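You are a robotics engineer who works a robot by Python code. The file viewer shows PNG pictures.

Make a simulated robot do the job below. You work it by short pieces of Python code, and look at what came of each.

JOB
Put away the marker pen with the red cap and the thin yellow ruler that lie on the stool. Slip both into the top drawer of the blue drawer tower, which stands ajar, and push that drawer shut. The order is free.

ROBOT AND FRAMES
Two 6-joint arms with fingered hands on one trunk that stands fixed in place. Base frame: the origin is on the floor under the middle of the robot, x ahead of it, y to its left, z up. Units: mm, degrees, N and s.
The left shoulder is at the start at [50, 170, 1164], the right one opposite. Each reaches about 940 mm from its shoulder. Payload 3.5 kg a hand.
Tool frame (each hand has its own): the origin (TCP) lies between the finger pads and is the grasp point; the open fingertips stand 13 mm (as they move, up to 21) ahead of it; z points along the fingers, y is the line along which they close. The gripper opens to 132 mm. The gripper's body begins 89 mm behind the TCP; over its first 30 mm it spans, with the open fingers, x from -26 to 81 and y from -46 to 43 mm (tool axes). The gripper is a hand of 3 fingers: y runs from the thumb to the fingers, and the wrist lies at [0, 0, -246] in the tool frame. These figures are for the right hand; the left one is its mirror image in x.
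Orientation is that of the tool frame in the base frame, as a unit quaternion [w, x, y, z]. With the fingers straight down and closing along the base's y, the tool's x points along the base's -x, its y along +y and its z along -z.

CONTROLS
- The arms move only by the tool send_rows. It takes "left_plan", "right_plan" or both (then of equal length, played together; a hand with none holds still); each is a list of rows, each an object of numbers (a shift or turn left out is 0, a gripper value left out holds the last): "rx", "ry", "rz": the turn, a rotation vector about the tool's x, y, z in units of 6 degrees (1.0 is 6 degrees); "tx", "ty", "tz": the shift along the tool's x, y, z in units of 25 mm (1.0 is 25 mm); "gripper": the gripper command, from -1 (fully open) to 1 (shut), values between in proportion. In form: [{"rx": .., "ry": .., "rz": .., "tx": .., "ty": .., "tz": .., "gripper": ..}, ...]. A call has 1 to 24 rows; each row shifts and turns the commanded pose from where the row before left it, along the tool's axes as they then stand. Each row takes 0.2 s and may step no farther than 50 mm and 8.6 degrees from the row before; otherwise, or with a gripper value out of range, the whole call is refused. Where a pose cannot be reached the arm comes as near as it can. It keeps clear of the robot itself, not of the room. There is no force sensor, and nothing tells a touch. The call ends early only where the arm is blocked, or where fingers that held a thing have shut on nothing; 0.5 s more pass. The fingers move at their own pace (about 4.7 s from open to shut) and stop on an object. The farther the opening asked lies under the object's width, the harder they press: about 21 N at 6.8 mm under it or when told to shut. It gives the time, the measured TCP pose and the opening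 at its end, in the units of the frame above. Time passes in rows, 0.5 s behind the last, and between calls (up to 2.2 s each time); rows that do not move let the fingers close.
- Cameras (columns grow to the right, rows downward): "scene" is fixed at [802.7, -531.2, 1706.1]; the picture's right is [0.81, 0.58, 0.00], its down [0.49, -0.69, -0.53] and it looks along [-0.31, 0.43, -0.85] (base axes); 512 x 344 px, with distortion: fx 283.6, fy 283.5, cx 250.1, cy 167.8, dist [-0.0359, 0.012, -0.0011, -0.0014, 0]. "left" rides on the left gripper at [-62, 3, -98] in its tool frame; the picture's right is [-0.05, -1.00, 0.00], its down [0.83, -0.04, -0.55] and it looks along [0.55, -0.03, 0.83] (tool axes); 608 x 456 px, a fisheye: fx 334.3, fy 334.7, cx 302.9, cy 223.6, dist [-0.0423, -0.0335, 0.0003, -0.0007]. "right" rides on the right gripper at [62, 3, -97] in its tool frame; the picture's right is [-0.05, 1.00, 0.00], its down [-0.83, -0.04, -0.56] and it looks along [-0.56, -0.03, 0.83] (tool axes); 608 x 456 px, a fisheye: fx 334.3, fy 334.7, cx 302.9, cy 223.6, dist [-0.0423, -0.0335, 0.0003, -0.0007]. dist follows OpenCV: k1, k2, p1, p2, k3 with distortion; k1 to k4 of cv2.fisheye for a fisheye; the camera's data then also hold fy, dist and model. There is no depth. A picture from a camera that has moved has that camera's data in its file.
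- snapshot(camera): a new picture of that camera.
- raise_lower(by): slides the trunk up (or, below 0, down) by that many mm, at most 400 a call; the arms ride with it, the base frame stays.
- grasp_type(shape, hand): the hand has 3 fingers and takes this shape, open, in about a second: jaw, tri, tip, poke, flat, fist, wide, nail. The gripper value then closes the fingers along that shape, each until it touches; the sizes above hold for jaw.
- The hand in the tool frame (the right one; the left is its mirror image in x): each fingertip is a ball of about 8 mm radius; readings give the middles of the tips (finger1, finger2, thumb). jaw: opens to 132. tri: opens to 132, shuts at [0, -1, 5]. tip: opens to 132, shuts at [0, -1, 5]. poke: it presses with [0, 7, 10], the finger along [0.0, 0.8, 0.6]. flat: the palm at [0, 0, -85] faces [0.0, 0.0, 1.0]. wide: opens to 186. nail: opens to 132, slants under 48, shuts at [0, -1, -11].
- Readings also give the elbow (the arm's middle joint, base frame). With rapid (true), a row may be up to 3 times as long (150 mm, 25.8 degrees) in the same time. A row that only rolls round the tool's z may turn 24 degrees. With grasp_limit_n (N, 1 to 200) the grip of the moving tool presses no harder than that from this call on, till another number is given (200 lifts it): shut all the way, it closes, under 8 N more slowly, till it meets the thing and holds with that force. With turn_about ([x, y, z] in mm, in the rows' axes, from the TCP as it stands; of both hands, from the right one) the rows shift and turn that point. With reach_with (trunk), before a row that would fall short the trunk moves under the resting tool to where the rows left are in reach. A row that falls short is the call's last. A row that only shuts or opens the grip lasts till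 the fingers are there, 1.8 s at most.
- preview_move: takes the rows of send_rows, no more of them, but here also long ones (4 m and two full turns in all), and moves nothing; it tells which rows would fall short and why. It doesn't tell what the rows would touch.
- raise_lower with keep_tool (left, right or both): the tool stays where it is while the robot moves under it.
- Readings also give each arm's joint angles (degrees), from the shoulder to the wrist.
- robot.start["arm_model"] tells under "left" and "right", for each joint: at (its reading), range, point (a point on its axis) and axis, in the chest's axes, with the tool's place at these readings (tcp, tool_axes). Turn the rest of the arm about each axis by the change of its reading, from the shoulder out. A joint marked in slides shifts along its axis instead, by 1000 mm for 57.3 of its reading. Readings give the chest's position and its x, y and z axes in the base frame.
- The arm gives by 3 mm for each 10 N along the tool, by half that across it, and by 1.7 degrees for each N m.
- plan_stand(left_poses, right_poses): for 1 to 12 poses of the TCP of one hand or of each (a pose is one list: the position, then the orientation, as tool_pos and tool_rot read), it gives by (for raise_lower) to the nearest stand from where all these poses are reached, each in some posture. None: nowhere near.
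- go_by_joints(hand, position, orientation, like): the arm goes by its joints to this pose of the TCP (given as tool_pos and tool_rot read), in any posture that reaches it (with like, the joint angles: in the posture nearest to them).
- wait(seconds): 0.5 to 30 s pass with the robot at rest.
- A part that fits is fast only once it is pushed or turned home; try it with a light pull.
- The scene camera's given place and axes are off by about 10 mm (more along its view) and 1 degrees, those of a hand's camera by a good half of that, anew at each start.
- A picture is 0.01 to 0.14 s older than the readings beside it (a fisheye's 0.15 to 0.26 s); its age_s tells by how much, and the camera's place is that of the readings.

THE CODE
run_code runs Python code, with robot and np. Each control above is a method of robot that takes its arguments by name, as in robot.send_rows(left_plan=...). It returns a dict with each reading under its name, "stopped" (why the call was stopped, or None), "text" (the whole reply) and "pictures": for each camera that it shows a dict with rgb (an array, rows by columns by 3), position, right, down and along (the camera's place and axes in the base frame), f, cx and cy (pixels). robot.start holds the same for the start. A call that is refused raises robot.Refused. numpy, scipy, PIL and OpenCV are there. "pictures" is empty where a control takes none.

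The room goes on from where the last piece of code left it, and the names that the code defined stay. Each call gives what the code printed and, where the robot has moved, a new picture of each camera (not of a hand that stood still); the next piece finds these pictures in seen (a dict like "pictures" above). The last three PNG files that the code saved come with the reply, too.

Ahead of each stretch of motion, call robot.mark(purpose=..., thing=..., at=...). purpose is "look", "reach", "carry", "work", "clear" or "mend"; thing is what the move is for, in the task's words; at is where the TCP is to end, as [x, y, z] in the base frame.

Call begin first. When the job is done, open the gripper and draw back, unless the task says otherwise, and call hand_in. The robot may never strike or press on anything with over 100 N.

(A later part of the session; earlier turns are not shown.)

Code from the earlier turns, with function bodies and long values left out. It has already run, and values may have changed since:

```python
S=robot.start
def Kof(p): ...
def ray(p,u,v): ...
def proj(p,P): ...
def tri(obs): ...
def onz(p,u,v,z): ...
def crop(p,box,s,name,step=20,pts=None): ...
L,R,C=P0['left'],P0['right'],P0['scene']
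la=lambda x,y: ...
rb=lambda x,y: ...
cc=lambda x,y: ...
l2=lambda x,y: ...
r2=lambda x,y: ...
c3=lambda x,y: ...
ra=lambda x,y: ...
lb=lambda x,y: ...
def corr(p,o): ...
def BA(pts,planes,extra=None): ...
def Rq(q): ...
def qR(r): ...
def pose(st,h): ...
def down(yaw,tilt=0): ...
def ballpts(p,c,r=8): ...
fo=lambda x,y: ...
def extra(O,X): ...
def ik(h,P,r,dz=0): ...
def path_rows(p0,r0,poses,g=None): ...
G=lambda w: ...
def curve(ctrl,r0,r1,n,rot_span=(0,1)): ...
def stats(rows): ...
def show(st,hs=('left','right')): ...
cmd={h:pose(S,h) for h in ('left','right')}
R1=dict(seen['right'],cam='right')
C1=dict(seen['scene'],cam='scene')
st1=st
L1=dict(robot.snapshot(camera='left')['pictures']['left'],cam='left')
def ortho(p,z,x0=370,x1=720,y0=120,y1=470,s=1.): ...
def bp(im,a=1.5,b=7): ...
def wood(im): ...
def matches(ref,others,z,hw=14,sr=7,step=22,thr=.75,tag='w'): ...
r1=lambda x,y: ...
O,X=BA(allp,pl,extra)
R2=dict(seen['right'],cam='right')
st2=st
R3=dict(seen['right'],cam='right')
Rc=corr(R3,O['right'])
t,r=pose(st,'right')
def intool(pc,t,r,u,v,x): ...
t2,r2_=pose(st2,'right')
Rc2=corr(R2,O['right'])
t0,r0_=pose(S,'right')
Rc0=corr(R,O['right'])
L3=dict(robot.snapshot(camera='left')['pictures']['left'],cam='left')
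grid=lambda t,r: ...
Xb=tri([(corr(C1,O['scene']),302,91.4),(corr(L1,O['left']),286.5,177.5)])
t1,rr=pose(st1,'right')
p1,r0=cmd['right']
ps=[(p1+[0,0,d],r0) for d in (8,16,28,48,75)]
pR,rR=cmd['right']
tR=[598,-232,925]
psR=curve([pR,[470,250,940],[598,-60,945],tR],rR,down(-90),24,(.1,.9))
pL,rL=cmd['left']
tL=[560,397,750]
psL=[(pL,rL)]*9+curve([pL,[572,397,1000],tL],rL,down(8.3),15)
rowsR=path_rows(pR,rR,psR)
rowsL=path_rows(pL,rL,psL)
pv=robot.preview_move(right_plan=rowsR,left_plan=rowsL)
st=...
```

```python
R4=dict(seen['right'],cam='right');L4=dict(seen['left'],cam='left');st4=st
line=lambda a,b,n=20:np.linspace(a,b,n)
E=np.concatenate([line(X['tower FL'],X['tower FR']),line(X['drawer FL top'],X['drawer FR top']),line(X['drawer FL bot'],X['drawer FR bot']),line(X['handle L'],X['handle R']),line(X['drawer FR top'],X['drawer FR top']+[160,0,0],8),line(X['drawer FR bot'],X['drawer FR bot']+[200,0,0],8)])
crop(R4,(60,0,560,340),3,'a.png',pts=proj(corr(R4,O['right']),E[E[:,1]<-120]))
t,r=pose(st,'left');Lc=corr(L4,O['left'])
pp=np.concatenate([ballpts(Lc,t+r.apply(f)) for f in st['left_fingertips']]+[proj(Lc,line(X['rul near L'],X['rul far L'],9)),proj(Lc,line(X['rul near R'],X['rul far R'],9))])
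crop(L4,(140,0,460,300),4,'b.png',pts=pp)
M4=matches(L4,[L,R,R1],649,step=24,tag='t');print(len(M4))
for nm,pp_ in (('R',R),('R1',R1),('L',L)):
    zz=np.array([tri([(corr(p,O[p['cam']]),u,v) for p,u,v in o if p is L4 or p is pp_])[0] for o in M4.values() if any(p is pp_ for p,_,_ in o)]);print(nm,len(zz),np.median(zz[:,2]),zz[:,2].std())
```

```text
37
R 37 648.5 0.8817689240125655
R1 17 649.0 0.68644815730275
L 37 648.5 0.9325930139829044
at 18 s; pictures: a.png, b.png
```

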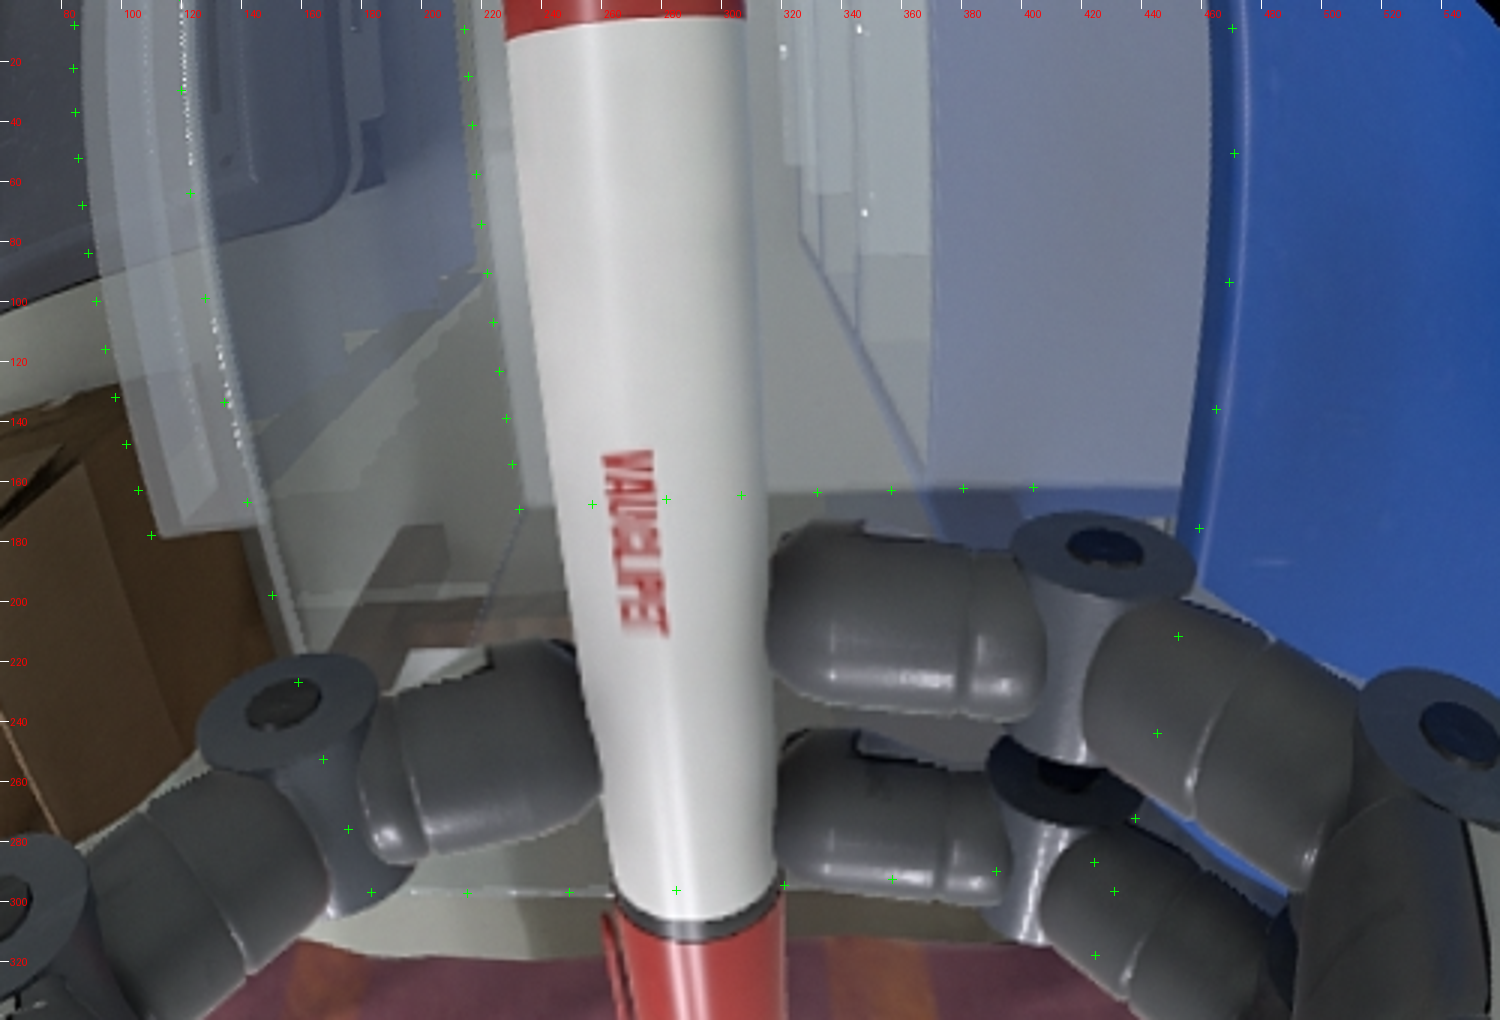

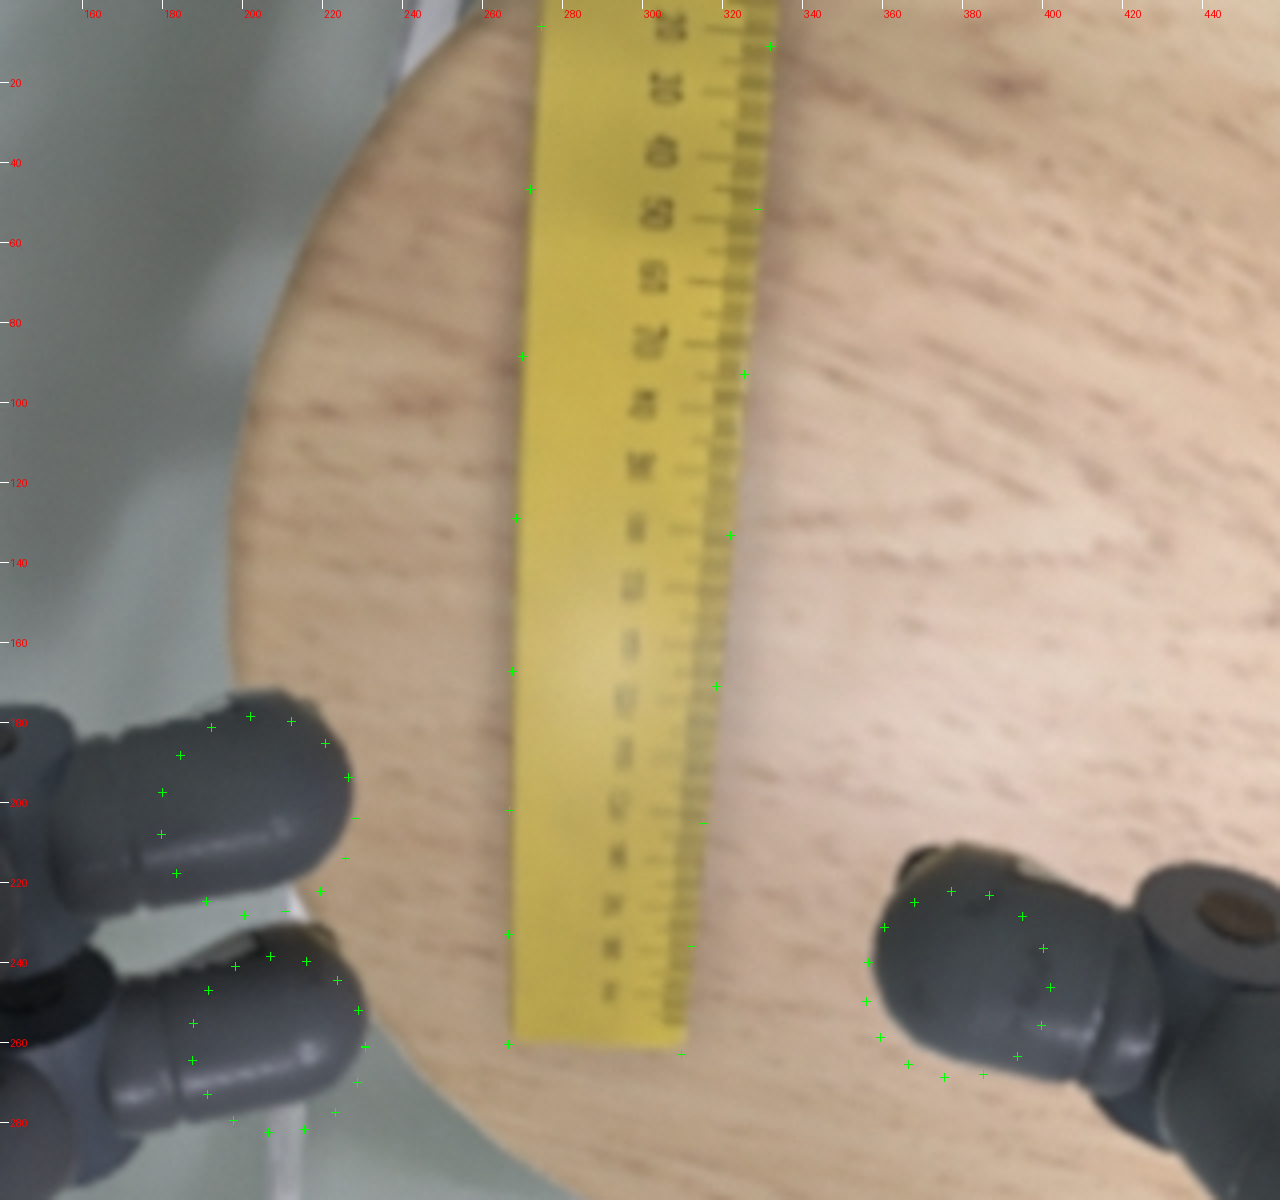

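```python
pR,rR=cmd['right'];tR=[599,-232,668]
psR=[(np.array([599,-232,z]),rR) for z in (913,892,864,834,804,774,744,716,694,680,672,668)]
pL,rL=cmd['left']
psL=[(np.array([561,397.3,z]),rL) for z in (745,735,722,708,694,680,668,659,653,649,646.5,644.5)]
rowsR=path_rows(pR,rR,psR);rowsL=path_rows(pL,rL,psL)
robot.mark(purpose='carry',thing='marker pen with the red cap',at=tR)
st=robot.send_rows(right_plan=rowsR,left_plan=rowsL);cmd['right']=psR[-1];cmd['left']=psL[-1];show(st)
```

```text
stopped None t 20.5 chest [1.4, -0.7, 1163.1]
left [560.9, 396.6, 647.6] [8.1 0.  0. ] w 41.8 [[-12.0, 28.3, -11.0], [11.8, 28.9, -10.9], [0.4, -30.1, -12.0]]
right [596.3, -231.7, 669.0] [-89.8  -0.    0.2] w 12.4 [[11.7, 12.3, -11.2], [-12.1, 12.3, -10.6], [-0.2, -16.8, -11.8]]
at 20 s; pictures: scene, right, left
```

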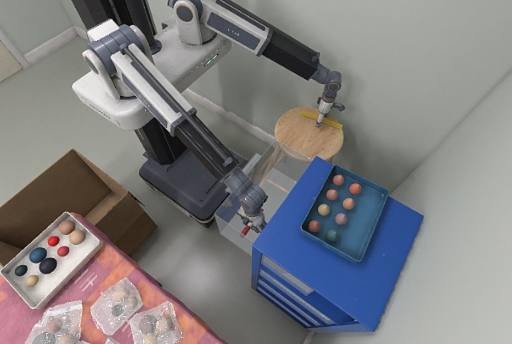

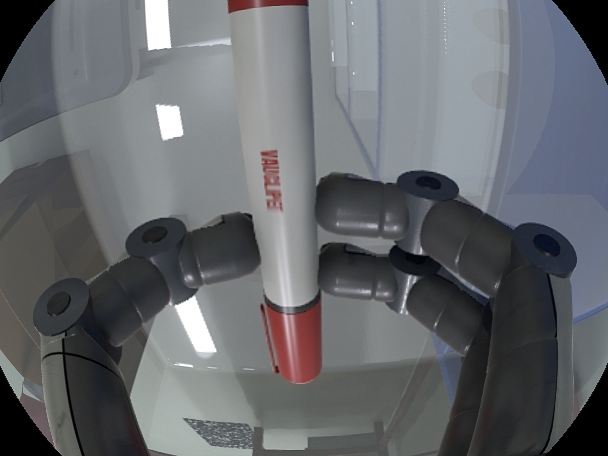

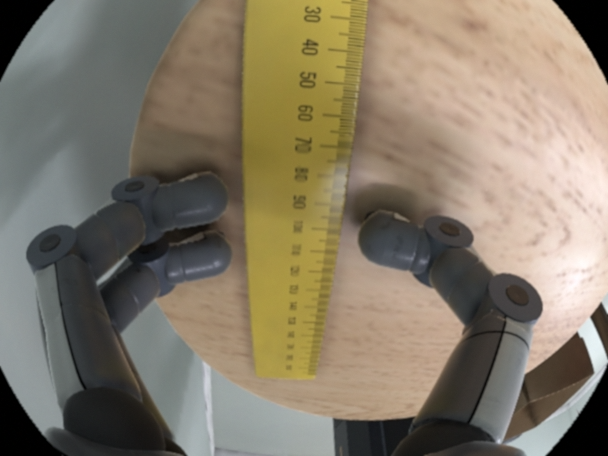

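```python
R5=dict(seen['right'],cam='right');L5=dict(seen['left'],cam='left');st5=st
M5=matches(L5,[L4,R1,R],649,step=12,hw=11,tag='s');print(len(M5))
for nm,pp_ in (('R',R),('R1',R1),('L4',L4)):
    zz=np.array([tri([(corr(p,O[p['cam']]),u,v) for p,u,v in o if p is L5 or p is pp_])[0] for o in M5.values() if any(p is pp_ for p,_,_ in o)]);print(nm,len(zz),np.median(zz[:,2]),zz[:,2].std())
t,r=pose(st,'left');Lc=corr(L5,O['left'])
pp=np.concatenate([proj(Lc,line(X['rul near L'],X['rul far L'],9)),proj(Lc,line(X['rul near R'],X['rul far R'],9))])
crop(L5,(140,0,460,390),3,'b.png',pts=pp)
E=np.concatenate([line(X['drawer FL bot'],X['drawer FR bot']),line(X['drawer FR bot'],X['drawer FR bot']+[200,0,0],12)])
crop(R5,(0,0,608,456),2,'a.png',pts=proj(corr(R5,O['right']),E[E[:,1]<-120]))
print(tri([(corr(R5,O['right']),141,360),(corr(R4,O['right']),60+526/3-.5,507/3-.5)]))
print(st['left_joint angles'],st4['left_joint angles'])
```

```text
67
R 55 647.7 0.9482545949582935
R1 16 648.05 0.7849163968219774
L4 48 646.85 1.7976535149250064
(array([ 516. , -318.3,  672.4]), [8.1, 8.1])
[24.0, 64.2, 0.0, 11.4, 0.1, -64.1, 74.2] [24.1, 73.5, 0.0, 9.2, 0.2, -73.5, 74.1]
at 20 s; pictures: b.png, a.png
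```

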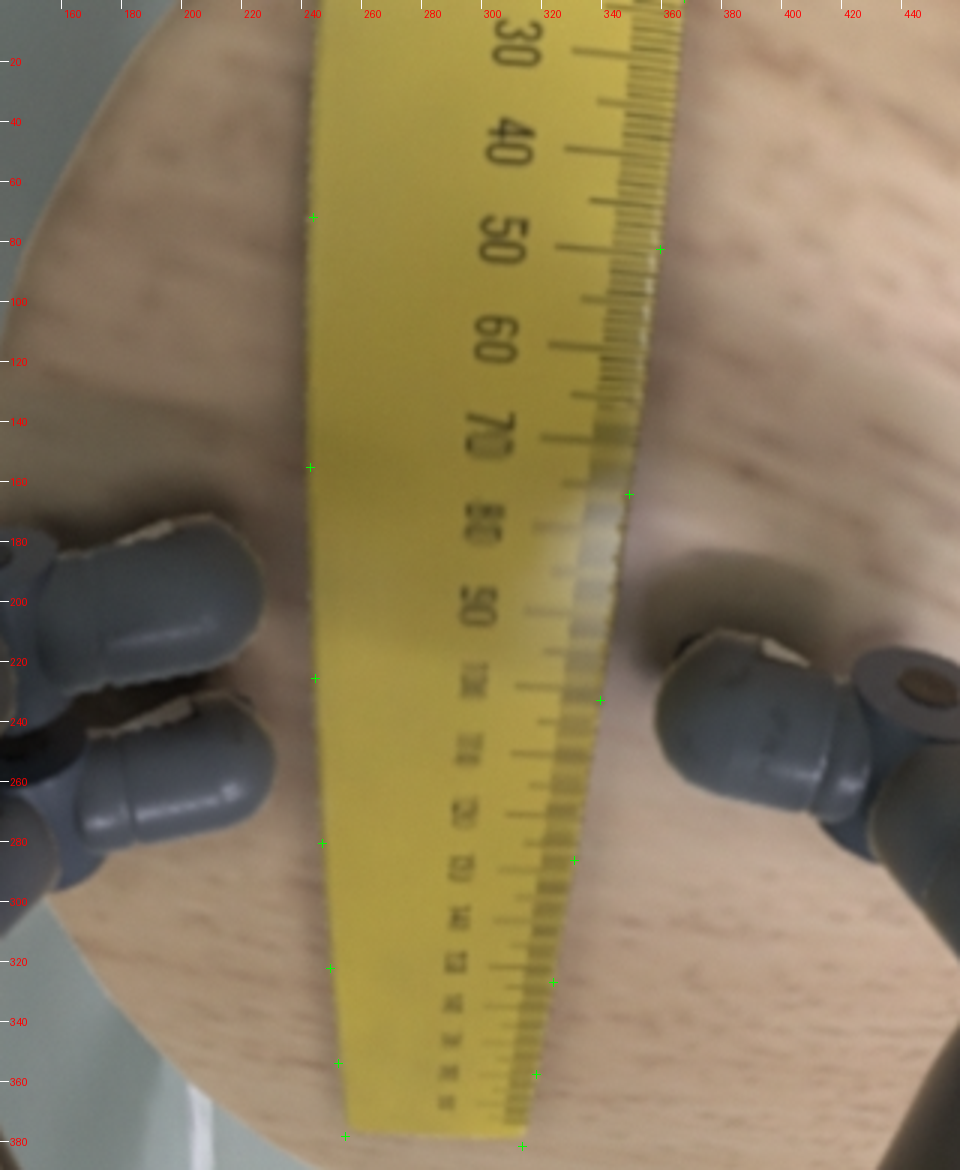

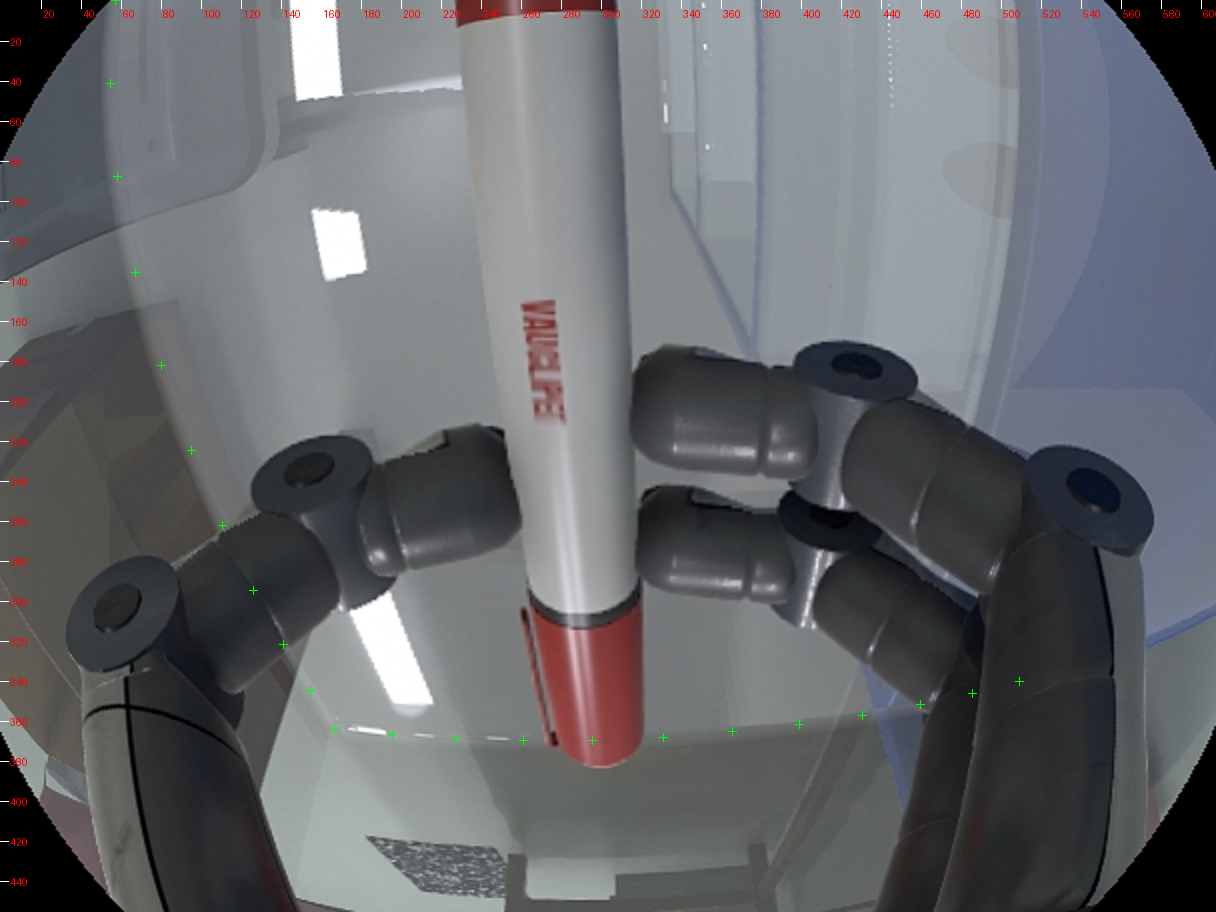

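```python
pR,rR=cmd['right'];pL,rL=cmd['left']
psR=[(pR+[0,0,d],rR) for d in (-3,-5.5,-5.5,-5.5,-5.5,-5.5)]
psL=[(pL+[0,0,d],rL) for d in (-2.5,-4,-4,-4,-4,-4)]
rowsR=path_rows(pR,rR,psR);rowsL=path_rows(pL,rL,psL)
for q in rowsR[3:]: q['gripper']=G(30)
robot.mark(purpose='carry',thing='marker pen with the red cap',at=psR[-1][0].tolist())
st=robot.send_rows(right_plan=rowsR[:5],left_plan=rowsL[:5]);cmd['right']=psR[-1];cmd['left']=psL[-1];show(st)
```

```text
stopped None t 23.2 chest [0.2, 0.1, 1163.1]
left [561.0, 396.5, 647.4] [ 8.3 -0.1  0.2] w 42.5 [[-12.0, 28.3, -11.0], [11.8, 28.9, -10.9], [0.4, -30.1, -12.0]]
right [598.4, -231.9, 663.7] [-89.8  -0.    0.2] w 29.3 [[11.8, 23.1, -10.8], [-11.7, 22.7, -10.2], [0.2, -25.1, -11.8]]
at 23 s; pictures: scene, right
```

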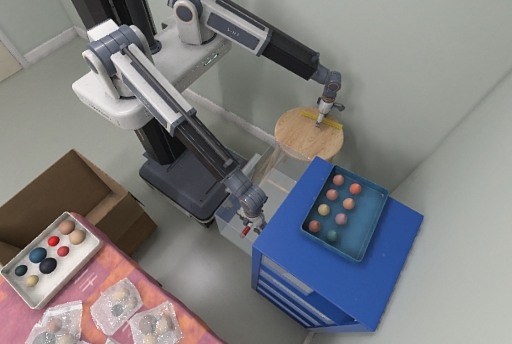

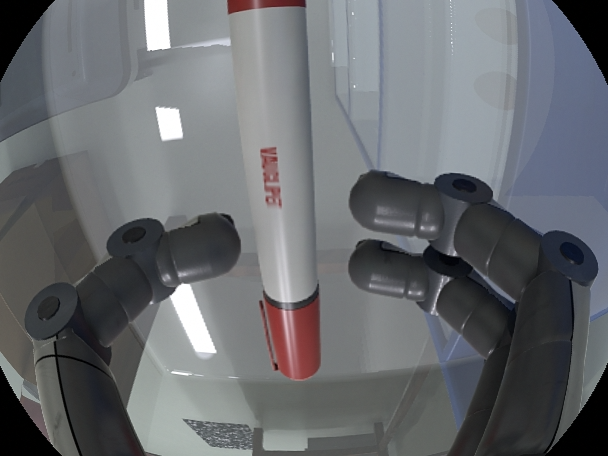

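```python
pR,rR=cmd['right'];pL,rL=cmd['left'];tR=[530,-420,965]
psR=curve([pR,[599,-232,830],[599,-232,965],tR],rR,rR,17)
psL=[(pL+[0,0,d],rL) for d in [2,4]+[4]*15]
rowsR=path_rows(pR,rR,psR);rowsL=path_rows(pL,rL,psL);print(stats(rowsR));print(np.array([p for p,_ in psR]).round()[5:12])
pv=robot.preview_move(right_plan=rowsR,left_plan=rowsL);print(pv['text'])
if 'fall short' not in pv['text']:
    robot.mark(purpose='clear',thing='marker pen with the red cap',at=tR)
    st=robot.send_rows(right_plan=rowsR,left_plan=rowsL);cmd['right']=psR[-1];cmd['left']=psL[-1];show(st)
crop(robot.snapshot(camera='left')['pictures']['left'],(140,100,460,330),3,'b.png')
```

```text
(np.float64(30.9), np.float64(0.0))
[[ 599. -232.  817.]
 [ 599. -232.  848.]
 [ 599. -232.  879.]
 [ 598. -234.  909.]
 [ 592. -251.  933.]
 [ 583. -277.  947.]
 [ 572. -305.  955.]]
every row is in reach
left fingertips at the last pose, as now bent (base frame): [[568.0, 427.0, 656.0], [545.0, 424.0, 656.0], [565.0, 367.0, 657.0]]
right fingertips at the last pose, as now bent (base frame): [[551.0, -408.0, 977.0], [551.0, -432.0, 976.0], [503.0, -420.0, 978.0]]
stopped None t 27.1 chest [0.6, 0.2, 1163.1]
left [561.9, 395.6, 646.6] [ 8.3  0.  -0.1] w 42.4 [[-12.0, 28.3, -11.0], [11.8, 28.9, -10.9], [0.4, -30.1, -12.0]]
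right [526.8, -419.4, 965.8] [-89.7  -0.    0.2] w 29.3 [[11.8, 23.1, -10.8], [-11.7, 22.7, -10.2], [0.2, -25.1, -11.8]]
at 27 s; pictures: scene, right, b.png
```

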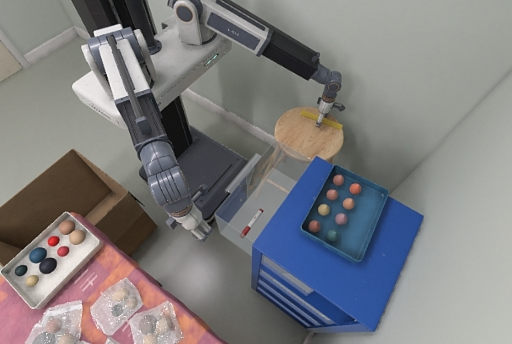

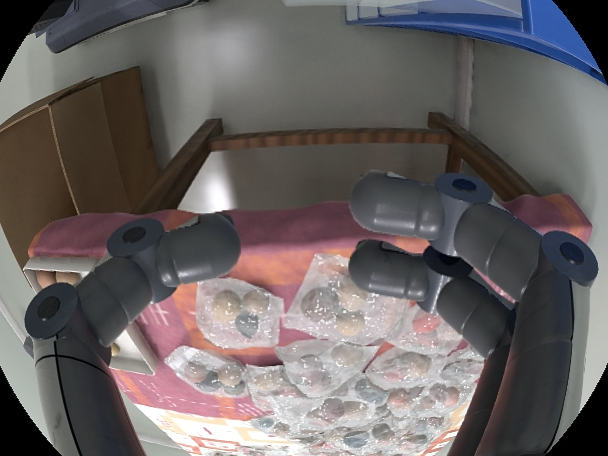

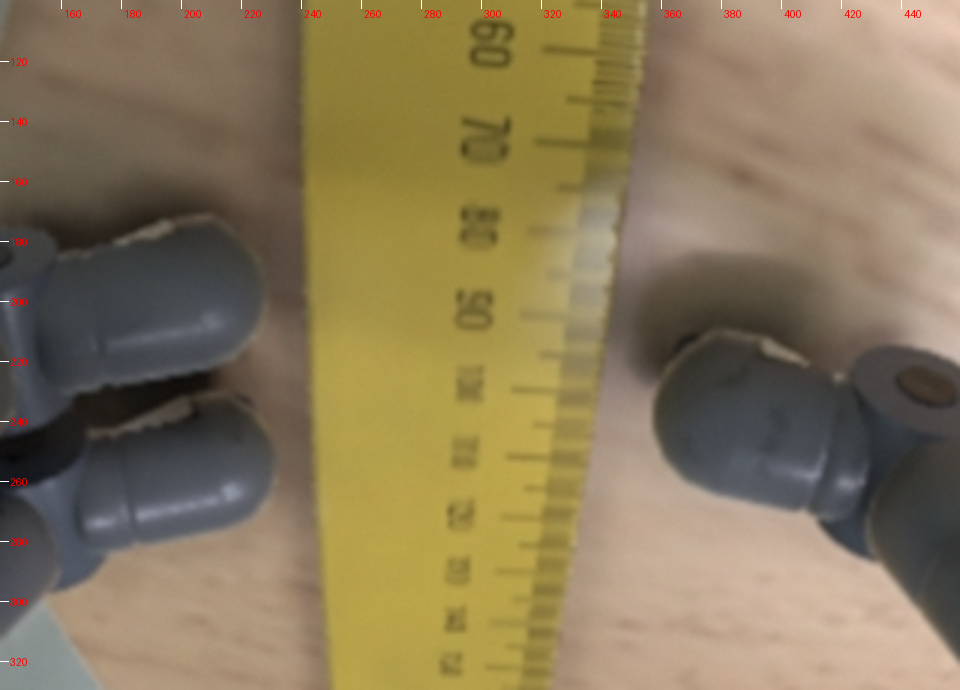

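```python
C6=dict(seen['scene'],cam='scene');R6=dict(seen['right'],cam='right')
pL,rL=cmd['left']
robot.mark(purpose='reach',thing='thin yellow ruler',at=pL.tolist())
st=robot.send_rows(left_plan=[dict(gripper=1.0),dict(gripper=1.0)],grasp_limit_n=5);show(st,['left'])
crop(robot.snapshot(camera='left')['pictures']['left'],(140,100,460,330),3,'b.png')
if 18<st['left_width']<36:
    ps=[(pL+[0,0,d],rL) for d in (8,16,24,32,46,66)]
    robot.mark(purpose='carry',thing='thin yellow ruler',at=[598,-110,925])
    st=robot.send_rows(left_plan=path_rows(pL,rL,ps));cmd['left']=ps[-1];show(st,['left'])
```

```text
stopped None t 28.5 chest [0.6, 0.1, 1163.1]
left [562.0, 395.3, 646.7] [ 8.3  0.  -0.1] w 27.4 [[-11.5, 20.7, -10.4], [12.4, 20.3, -11.2], [0.1, -24.2, -11.3]]
stopped None t 30.2 chest [1.0, -0.5, 1162.7]
left [560.0, 396.8, 710.5] [ 8.3  0.  -0.2] w 26.9 [[-11.5, 20.7, -10.4], [12.4, 20.3, -11.2], [0.1, -24.2, -11.3]]
at 30 s; pictures: scene, left, b.png
```

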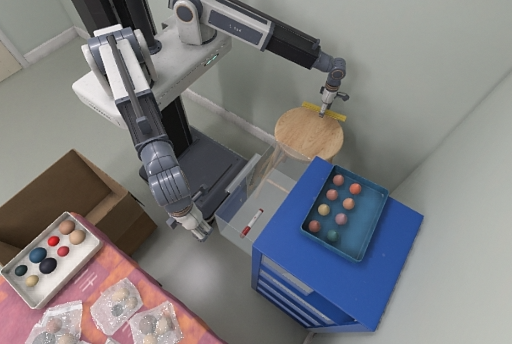

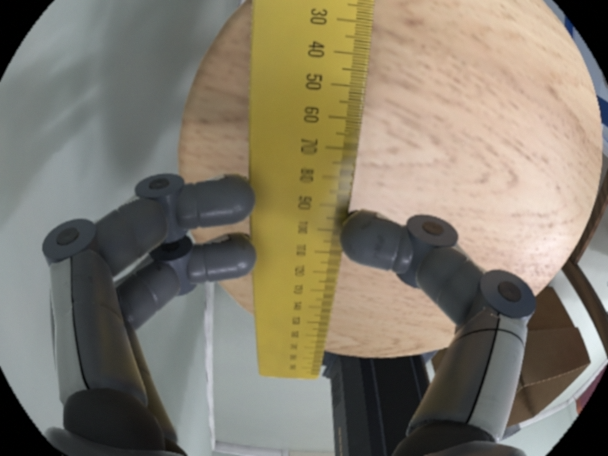

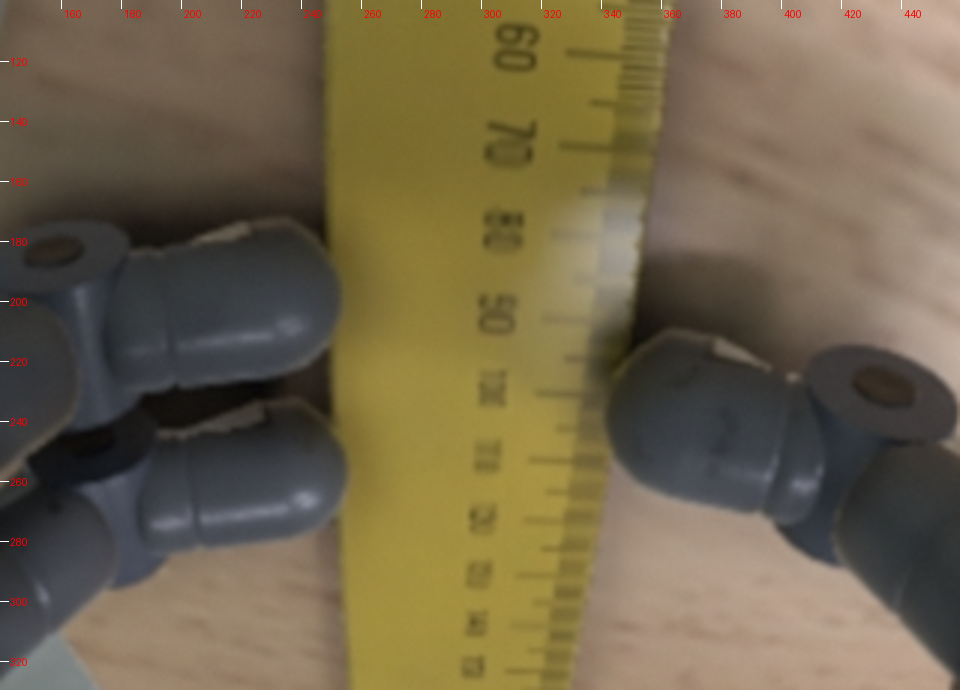

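```python
Cc=corr(C6,O['scene']);print('pen',onz(Cc,242,236,674),onz(Cc,261,209.5,674))
pL,rL=cmd['left'];tL=[599,-100,915]
psL=curve([pL,[565,345,945],[599,50,950],tL],rL,down(-90),24,(.1,.9))
rowsL=path_rows(pL,rL,psL);print(stats(rowsL));print(np.array([p for p,_ in psL]).round()[6:16])
pv=robot.preview_move(left_plan=rowsL);print(pv['text'])
if 'fall short' not in pv['text']:
    robot.mark(purpose='carry',thing='thin yellow ruler',at=tL)
    st=robot.send_rows(left_plan=rowsL);cmd['left']=psL[-1];show(st)
```

```text
pen [ 594.3 -290.7  674. ] [ 592.  -162.2  674. ]
(np.float64(29.0), np.float64(5.6))
[[567. 333. 871.]
 [569. 315. 894.]
 [571. 294. 913.]
 [574. 270. 929.]
 [577. 244. 940.]
 [580. 216. 946.]
 [583. 187. 948.]
 [586. 158. 947.]
 [589. 129. 947.]
 [591. 100. 945.]]
every row is in reach
left fingertips at the last pose, as now bent (base frame): [[620.0, -112.0, 927.0], [619.0, -88.0, 927.0], [575.0, -100.0, 928.0]]
stopped None t 36.0 chest [2.0, -1.4, 1163.3]
left [597.6, -100.7, 916.4] [-90.2   0.2   0.1] w 26.6 [[-11.5, 20.7, -10.4], [12.4, 20.3, -11.2], [0.1, -24.2, -11.3]]
right [527.2, -419.6, 965.4] [-89.8  -0.    0.2] w 29.3 [[11.8, 23.1, -10.8], [-11.7, 22.7, -10.2], [0.2, -25.1, -11.8]]
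at 36 s; pictures: scene, left
```

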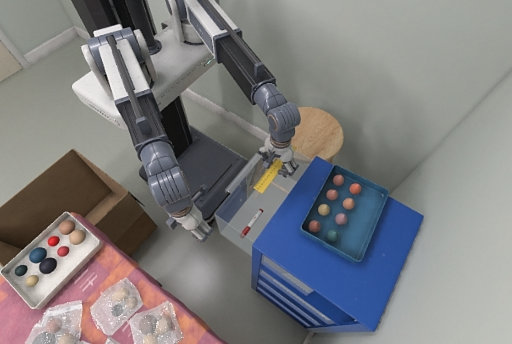

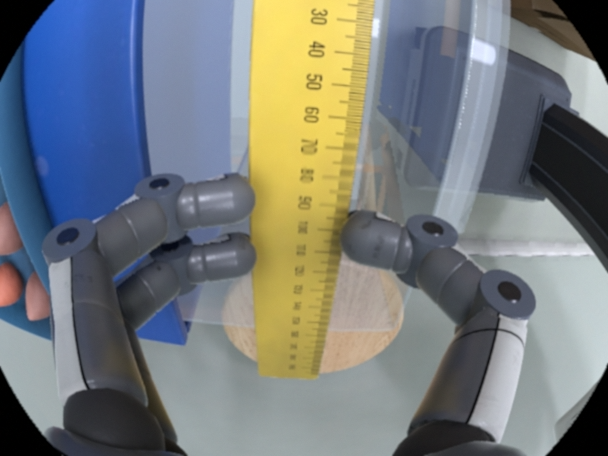

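```python
L7=dict(seen['left'],cam='left');Lc=corr(L7,O['left']);t,r=pose(st,'left')
E=np.concatenate([line(X['tower FL'],X['tower FR']),line(X['drawer FL top'],X['drawer FR top']),line(X['drawer FL bot'],X['drawer FR bot']),line(X['handle L'],X['handle R']),line(X['drawer FL top'],X['drawer FL top']+[160,0,0],8)])
crop(L7,(60,0,560,400),3,'a.png',pts=proj(Lc,E[E[:,1]>-220]))
z=t[2]+6
print([onz(Lc,u,v,z) for u,v in [(259,376),(320,379),(252,5),(373,5)]])
```

```text
[array([613.1,   5.5, 922.4]), array([578.2,   6.1, 922.4]), array([ 613.6, -171.7,  922.4]), array([ 579.7, -174.4,  922.4])]
at 36 s; pictures: a.png
```

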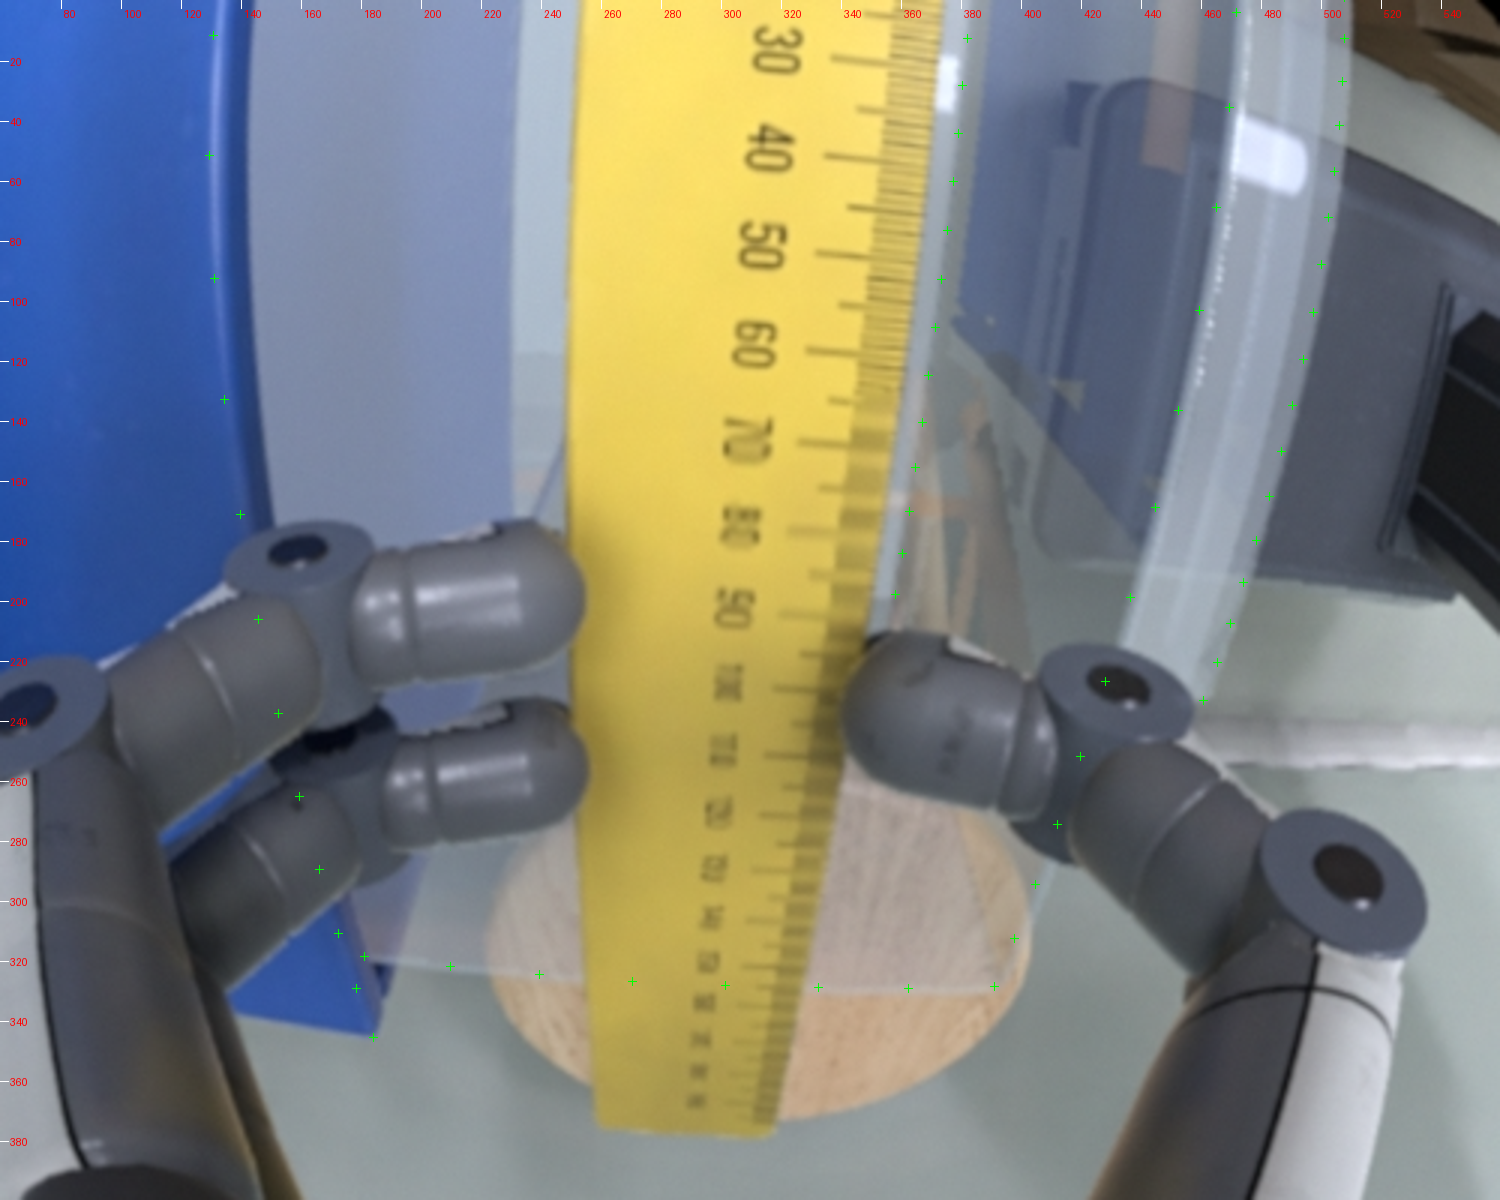

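```python
pL,rL=cmd['left']
psL=[(np.array([x,-100,z]),rL) for x,z in [(599,903),(599,883),(599,857),(599,829),(599,801),(601,773),(607,746),(615,720),(623,698),(628,682),(629,672),(629,667),(629,664.5)]]
rowsL=path_rows(pL,rL,psL)
pv=robot.preview_move(left_plan=rowsL);print(pv['text'])
if 'fall short' not in pv['text']:
    robot.mark(purpose='carry',thing='thin yellow ruler',at=psL[-1][0].tolist())
    st=robot.send_rows(left_plan=rowsL);cmd['left']=psL[-1];show(st,['left'])
```

```text
every row is in reach
left fingertips at the last pose, as now bent (base frame): [[650.0, -112.0, 676.0], [649.0, -88.0, 676.0], [605.0, -100.0, 677.0]]
stopped None t 38.9 chest [2.1, -1.4, 1163.3]
left [630.6, -99.6, 666.2] [-90.2   0.2   0.1] w 25.6 [[-11.8, 20.6, -10.9], [12.4, 20.3, -11.2], [-0.1, -24.6, -10.9]]
at 39 s; pictures: scene, left
```

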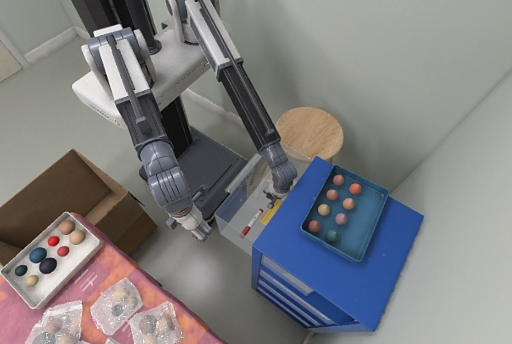

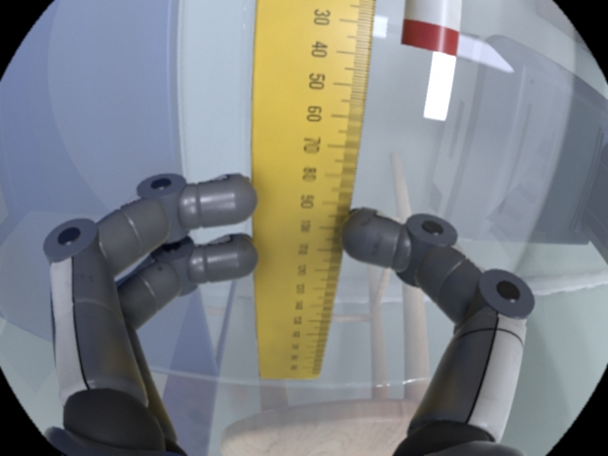

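```python
pL,rL=cmd['left'];p1=pL+[0,0,-1.5]
robot.mark(purpose='clear',thing='thin yellow ruler',at=p1.tolist())
st=robot.send_rows(left_plan=path_rows(pL,rL,[(p1,rL)])+[dict(gripper=G(43))]);cmd['left']=(p1,rL);show(st,['left'])
```

```text
stopped None t 40.5 chest [2.0, -1.4, 1163.3]
left [629.3, -99.3, 664.5] [-90.2   0.2   0.1] w 42.3 [[-11.3, 28.9, -10.7], [12.0, 28.3, -11.4], [0.5, -30.8, -11.5]]
at 41 s; pictures: scene, left
```

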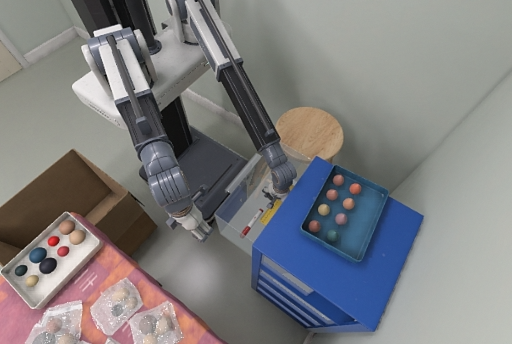

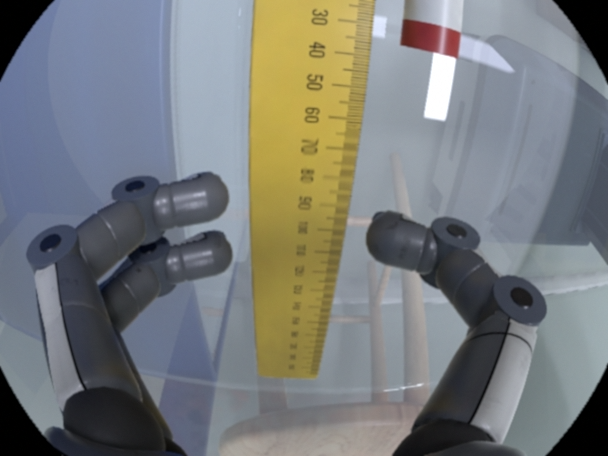

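```python
pL,rL=cmd['left'];tL=[408,-149,803]
ctrl=[pL,[629,-100,695],[597,-100,750],[599,-100,835],[599,-105,935],[400,-149,935],tL]
psL=curve(ctrl,rL,rL,21)
prof=[(0,-3),(25,-3),(42,-10),(62,-42),(66,-52),(46,-95),(46,-140),(33,-170),(33,-215)]
prof=np.concatenate([line(a,b,10) for a,b in zip(prof,prof[1:])]);prof=np.concatenate([prof,prof*[-1,1]])
obs=np.array([[674.5,881],[674.5,866],[521,865],[491,863],[491,848]])
print('clearance',np.min([np.linalg.norm((prof*[1,-1]+p[[0,2]])[:,None]-obs,axis=2).min(0) for p,_ in curve(ctrl,rL,rL,150)],0).round(1))
rowsL=path_rows(pL,rL,psL)
for q in rowsL[3:]: q['gripper']=G(14)
print(stats(rowsL))
pv=robot.preview_move(left_plan=rowsL+path_rows(*psL[-1],[([595,-149,803],rL)]));print(pv['text'])
if 'fall short' not in pv['text']:
    robot.mark(purpose='reach',thing='top drawer of the blue drawer tower',at=tL)
    st=robot.send_rows(left_plan=rowsL,grasp_limit_n=200);cmd['left']=psL[-1];show(st)
```

```text
clearance [ 9.9 10.1 11.5 17.4 18.4]
(np.float64(28.5), np.float64(0.0))
every row is in reach
left fingertips at the last pose, as now bent (base frame): [[624.0, -161.0, 815.0], [624.0, -137.0, 815.0], [564.0, -149.0, 816.0]]
stopped None t 45.1 chest [1.8, -1.4, 1163.4]
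left [407.4, -150.8, 801.9] [-90.2   0.2   0.1] w 13.9 [[-12.3, 14.2, -11.0], [12.0, 14.6, -11.2], [-0.2, -15.5, -11.7]]
right [527.0, -419.6, 965.5] [-89.8  -0.    0.2] w 29.3 [[11.8, 23.1, -10.8], [-11.7, 22.7, -10.2], [0.2, -25.1, -11.8]]
at 45 s; pictures: scene, left
```

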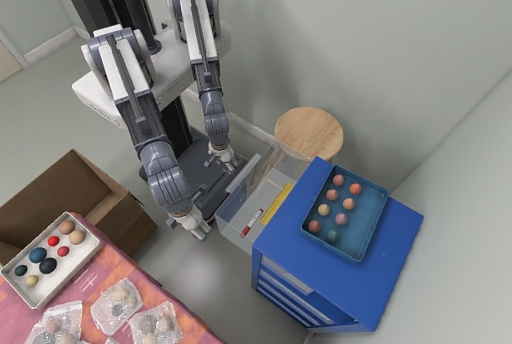

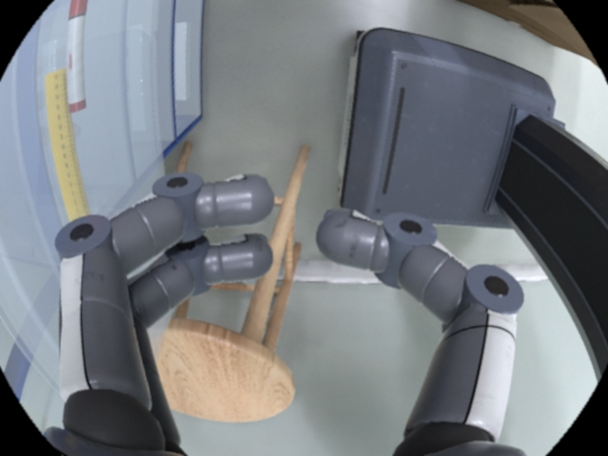

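```python
pL,rL=cmd['left']
psL=[(np.array([x,-149,803]),rL) for x in (417,426,434,444,457,473,490,507,524,540,554,565,572,576)]
robot.mark(purpose='work',thing='top drawer of the blue drawer tower',at=[590,-149,803])
st=robot.send_rows(left_plan=path_rows(pL,rL,psL));cmd['left']=psL[-1];show(st,['left'])
C8=dict(robot.snapshot(camera='scene')['pictures']['scene'],cam='scene');Cc=corr(C8,O['scene'])
crop(C8,(230,140,340,280),8,'a.png',pts=proj(Cc,[X['tower FL'],X['tower FR']]+[X[n]+[146,0,0] for n in('drawer FR top','drawer FL top','handle R','drawer FR bot')]))
```

```text
stopped None t 48.3 chest [1.8, -1.5, 1163.3]
left [576.5, -149.2, 802.4] [-90.    0.    0.3] w 14.5 [[-12.3, 14.2, -11.0], [12.0, 14.6, -11.2], [-0.2, -15.5, -11.7]]
at 48 s; pictures: scene, left, a.png
```

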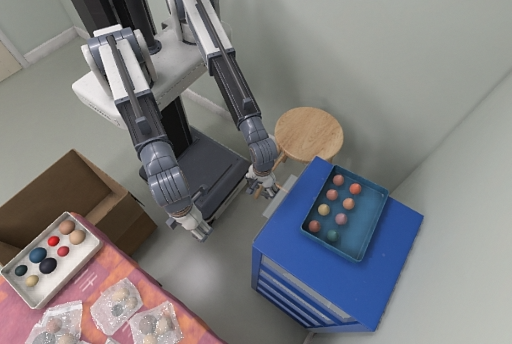

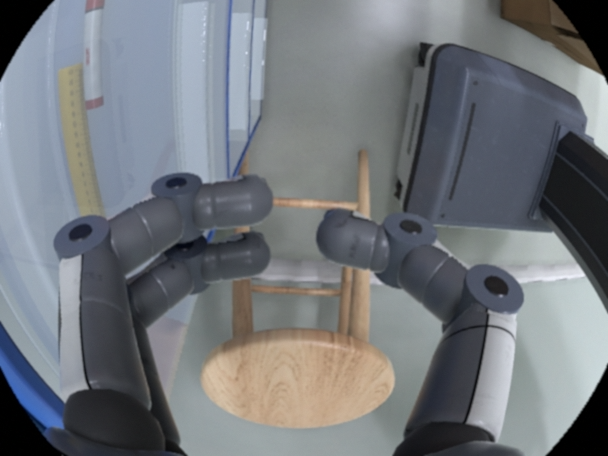

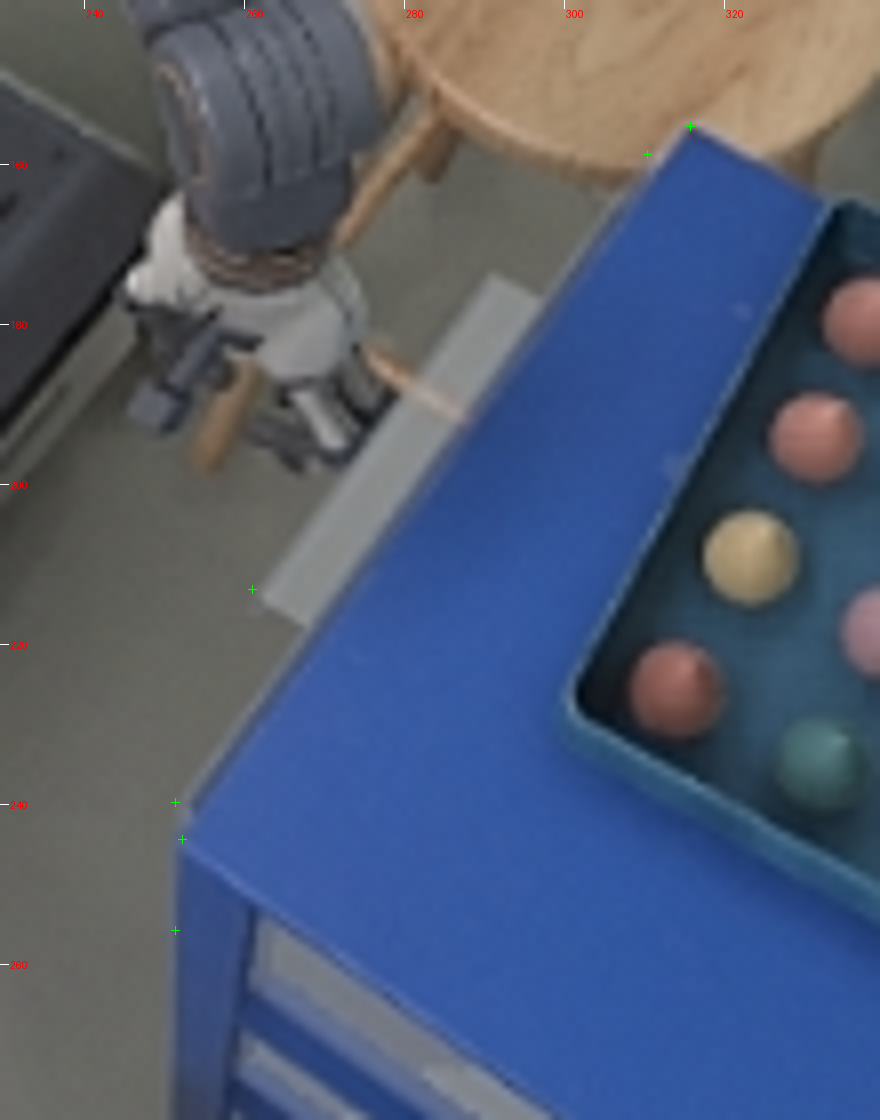

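```python
print('top handle now',onz(Cc,230+262/8-.5,140+598/8-.5,860),onz(Cc,230+493/8-.5,140+272/8-.5,862))
print('top handle start',onz(Cc,*cc(153,600)[1:],860),onz(Cc,*cc(341,378)[1:],862))
Rc0=corr(R,O['right'])
print('2nd handle',tri([(Rc0,*ra(519,451)[1:]),(corr(R4,O['right']),60+860/3-.5,254/3-.5)]),tri([(Rc0,*ra(930,420)[1:]),(corr(L,O['left']),*lb(22,148)[1:])]))
```

```text
top handle now [ 642.3 -239.2  860. ] [639.7 -59.4 862. ]
top handle start [ 491.6 -239.1  860. ] [492.6 -58.  862. ]
2nd handle (array([ 654.1, -242.1,  624.3]), [0.3, 0.3]) (array([678.6, -12. , 416.6]), [30.5, 30.5])
at 48 s; pictures: none, as the robot has not moved
```

```python
pL,rL=cmd['left']
psL=[(np.array([x,-149,803]),rL) for x in (580,583,585.5,587.5)]
robot.mark(purpose='work',thing='top drawer of the blue drawer tower',at=[587.5,-149,803])
st=robot.send_rows(left_plan=path_rows(pL,rL,psL));cmd['left']=psL[-1];show(st,['left'])
C9=dict(robot.snapshot(camera='scene')['pictures']['scene'],cam='scene');Cc=corr(C9,O['scene'])
crop(C9,(230,140,340,280),8,'a.png',pts=proj(Cc,[X['tower FL'],X['tower FR']]+[X[n]+[146,0,0] for n in('drawer FR top','drawer FL top','handle R','drawer FR bot')]))
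```

```text
stopped None t 49.3 chest [0.8, -0.3, 1162.0]
left [587.1, -149.9, 803.4] [-89.8  -0.    0.3] w 13.9 [[-11.5, 15.3, -9.6], [12.0, 13.8, -11.2], [-0.2, -15.5, -11.7]]
at 49 s; pictures: scene, left, a.png
```

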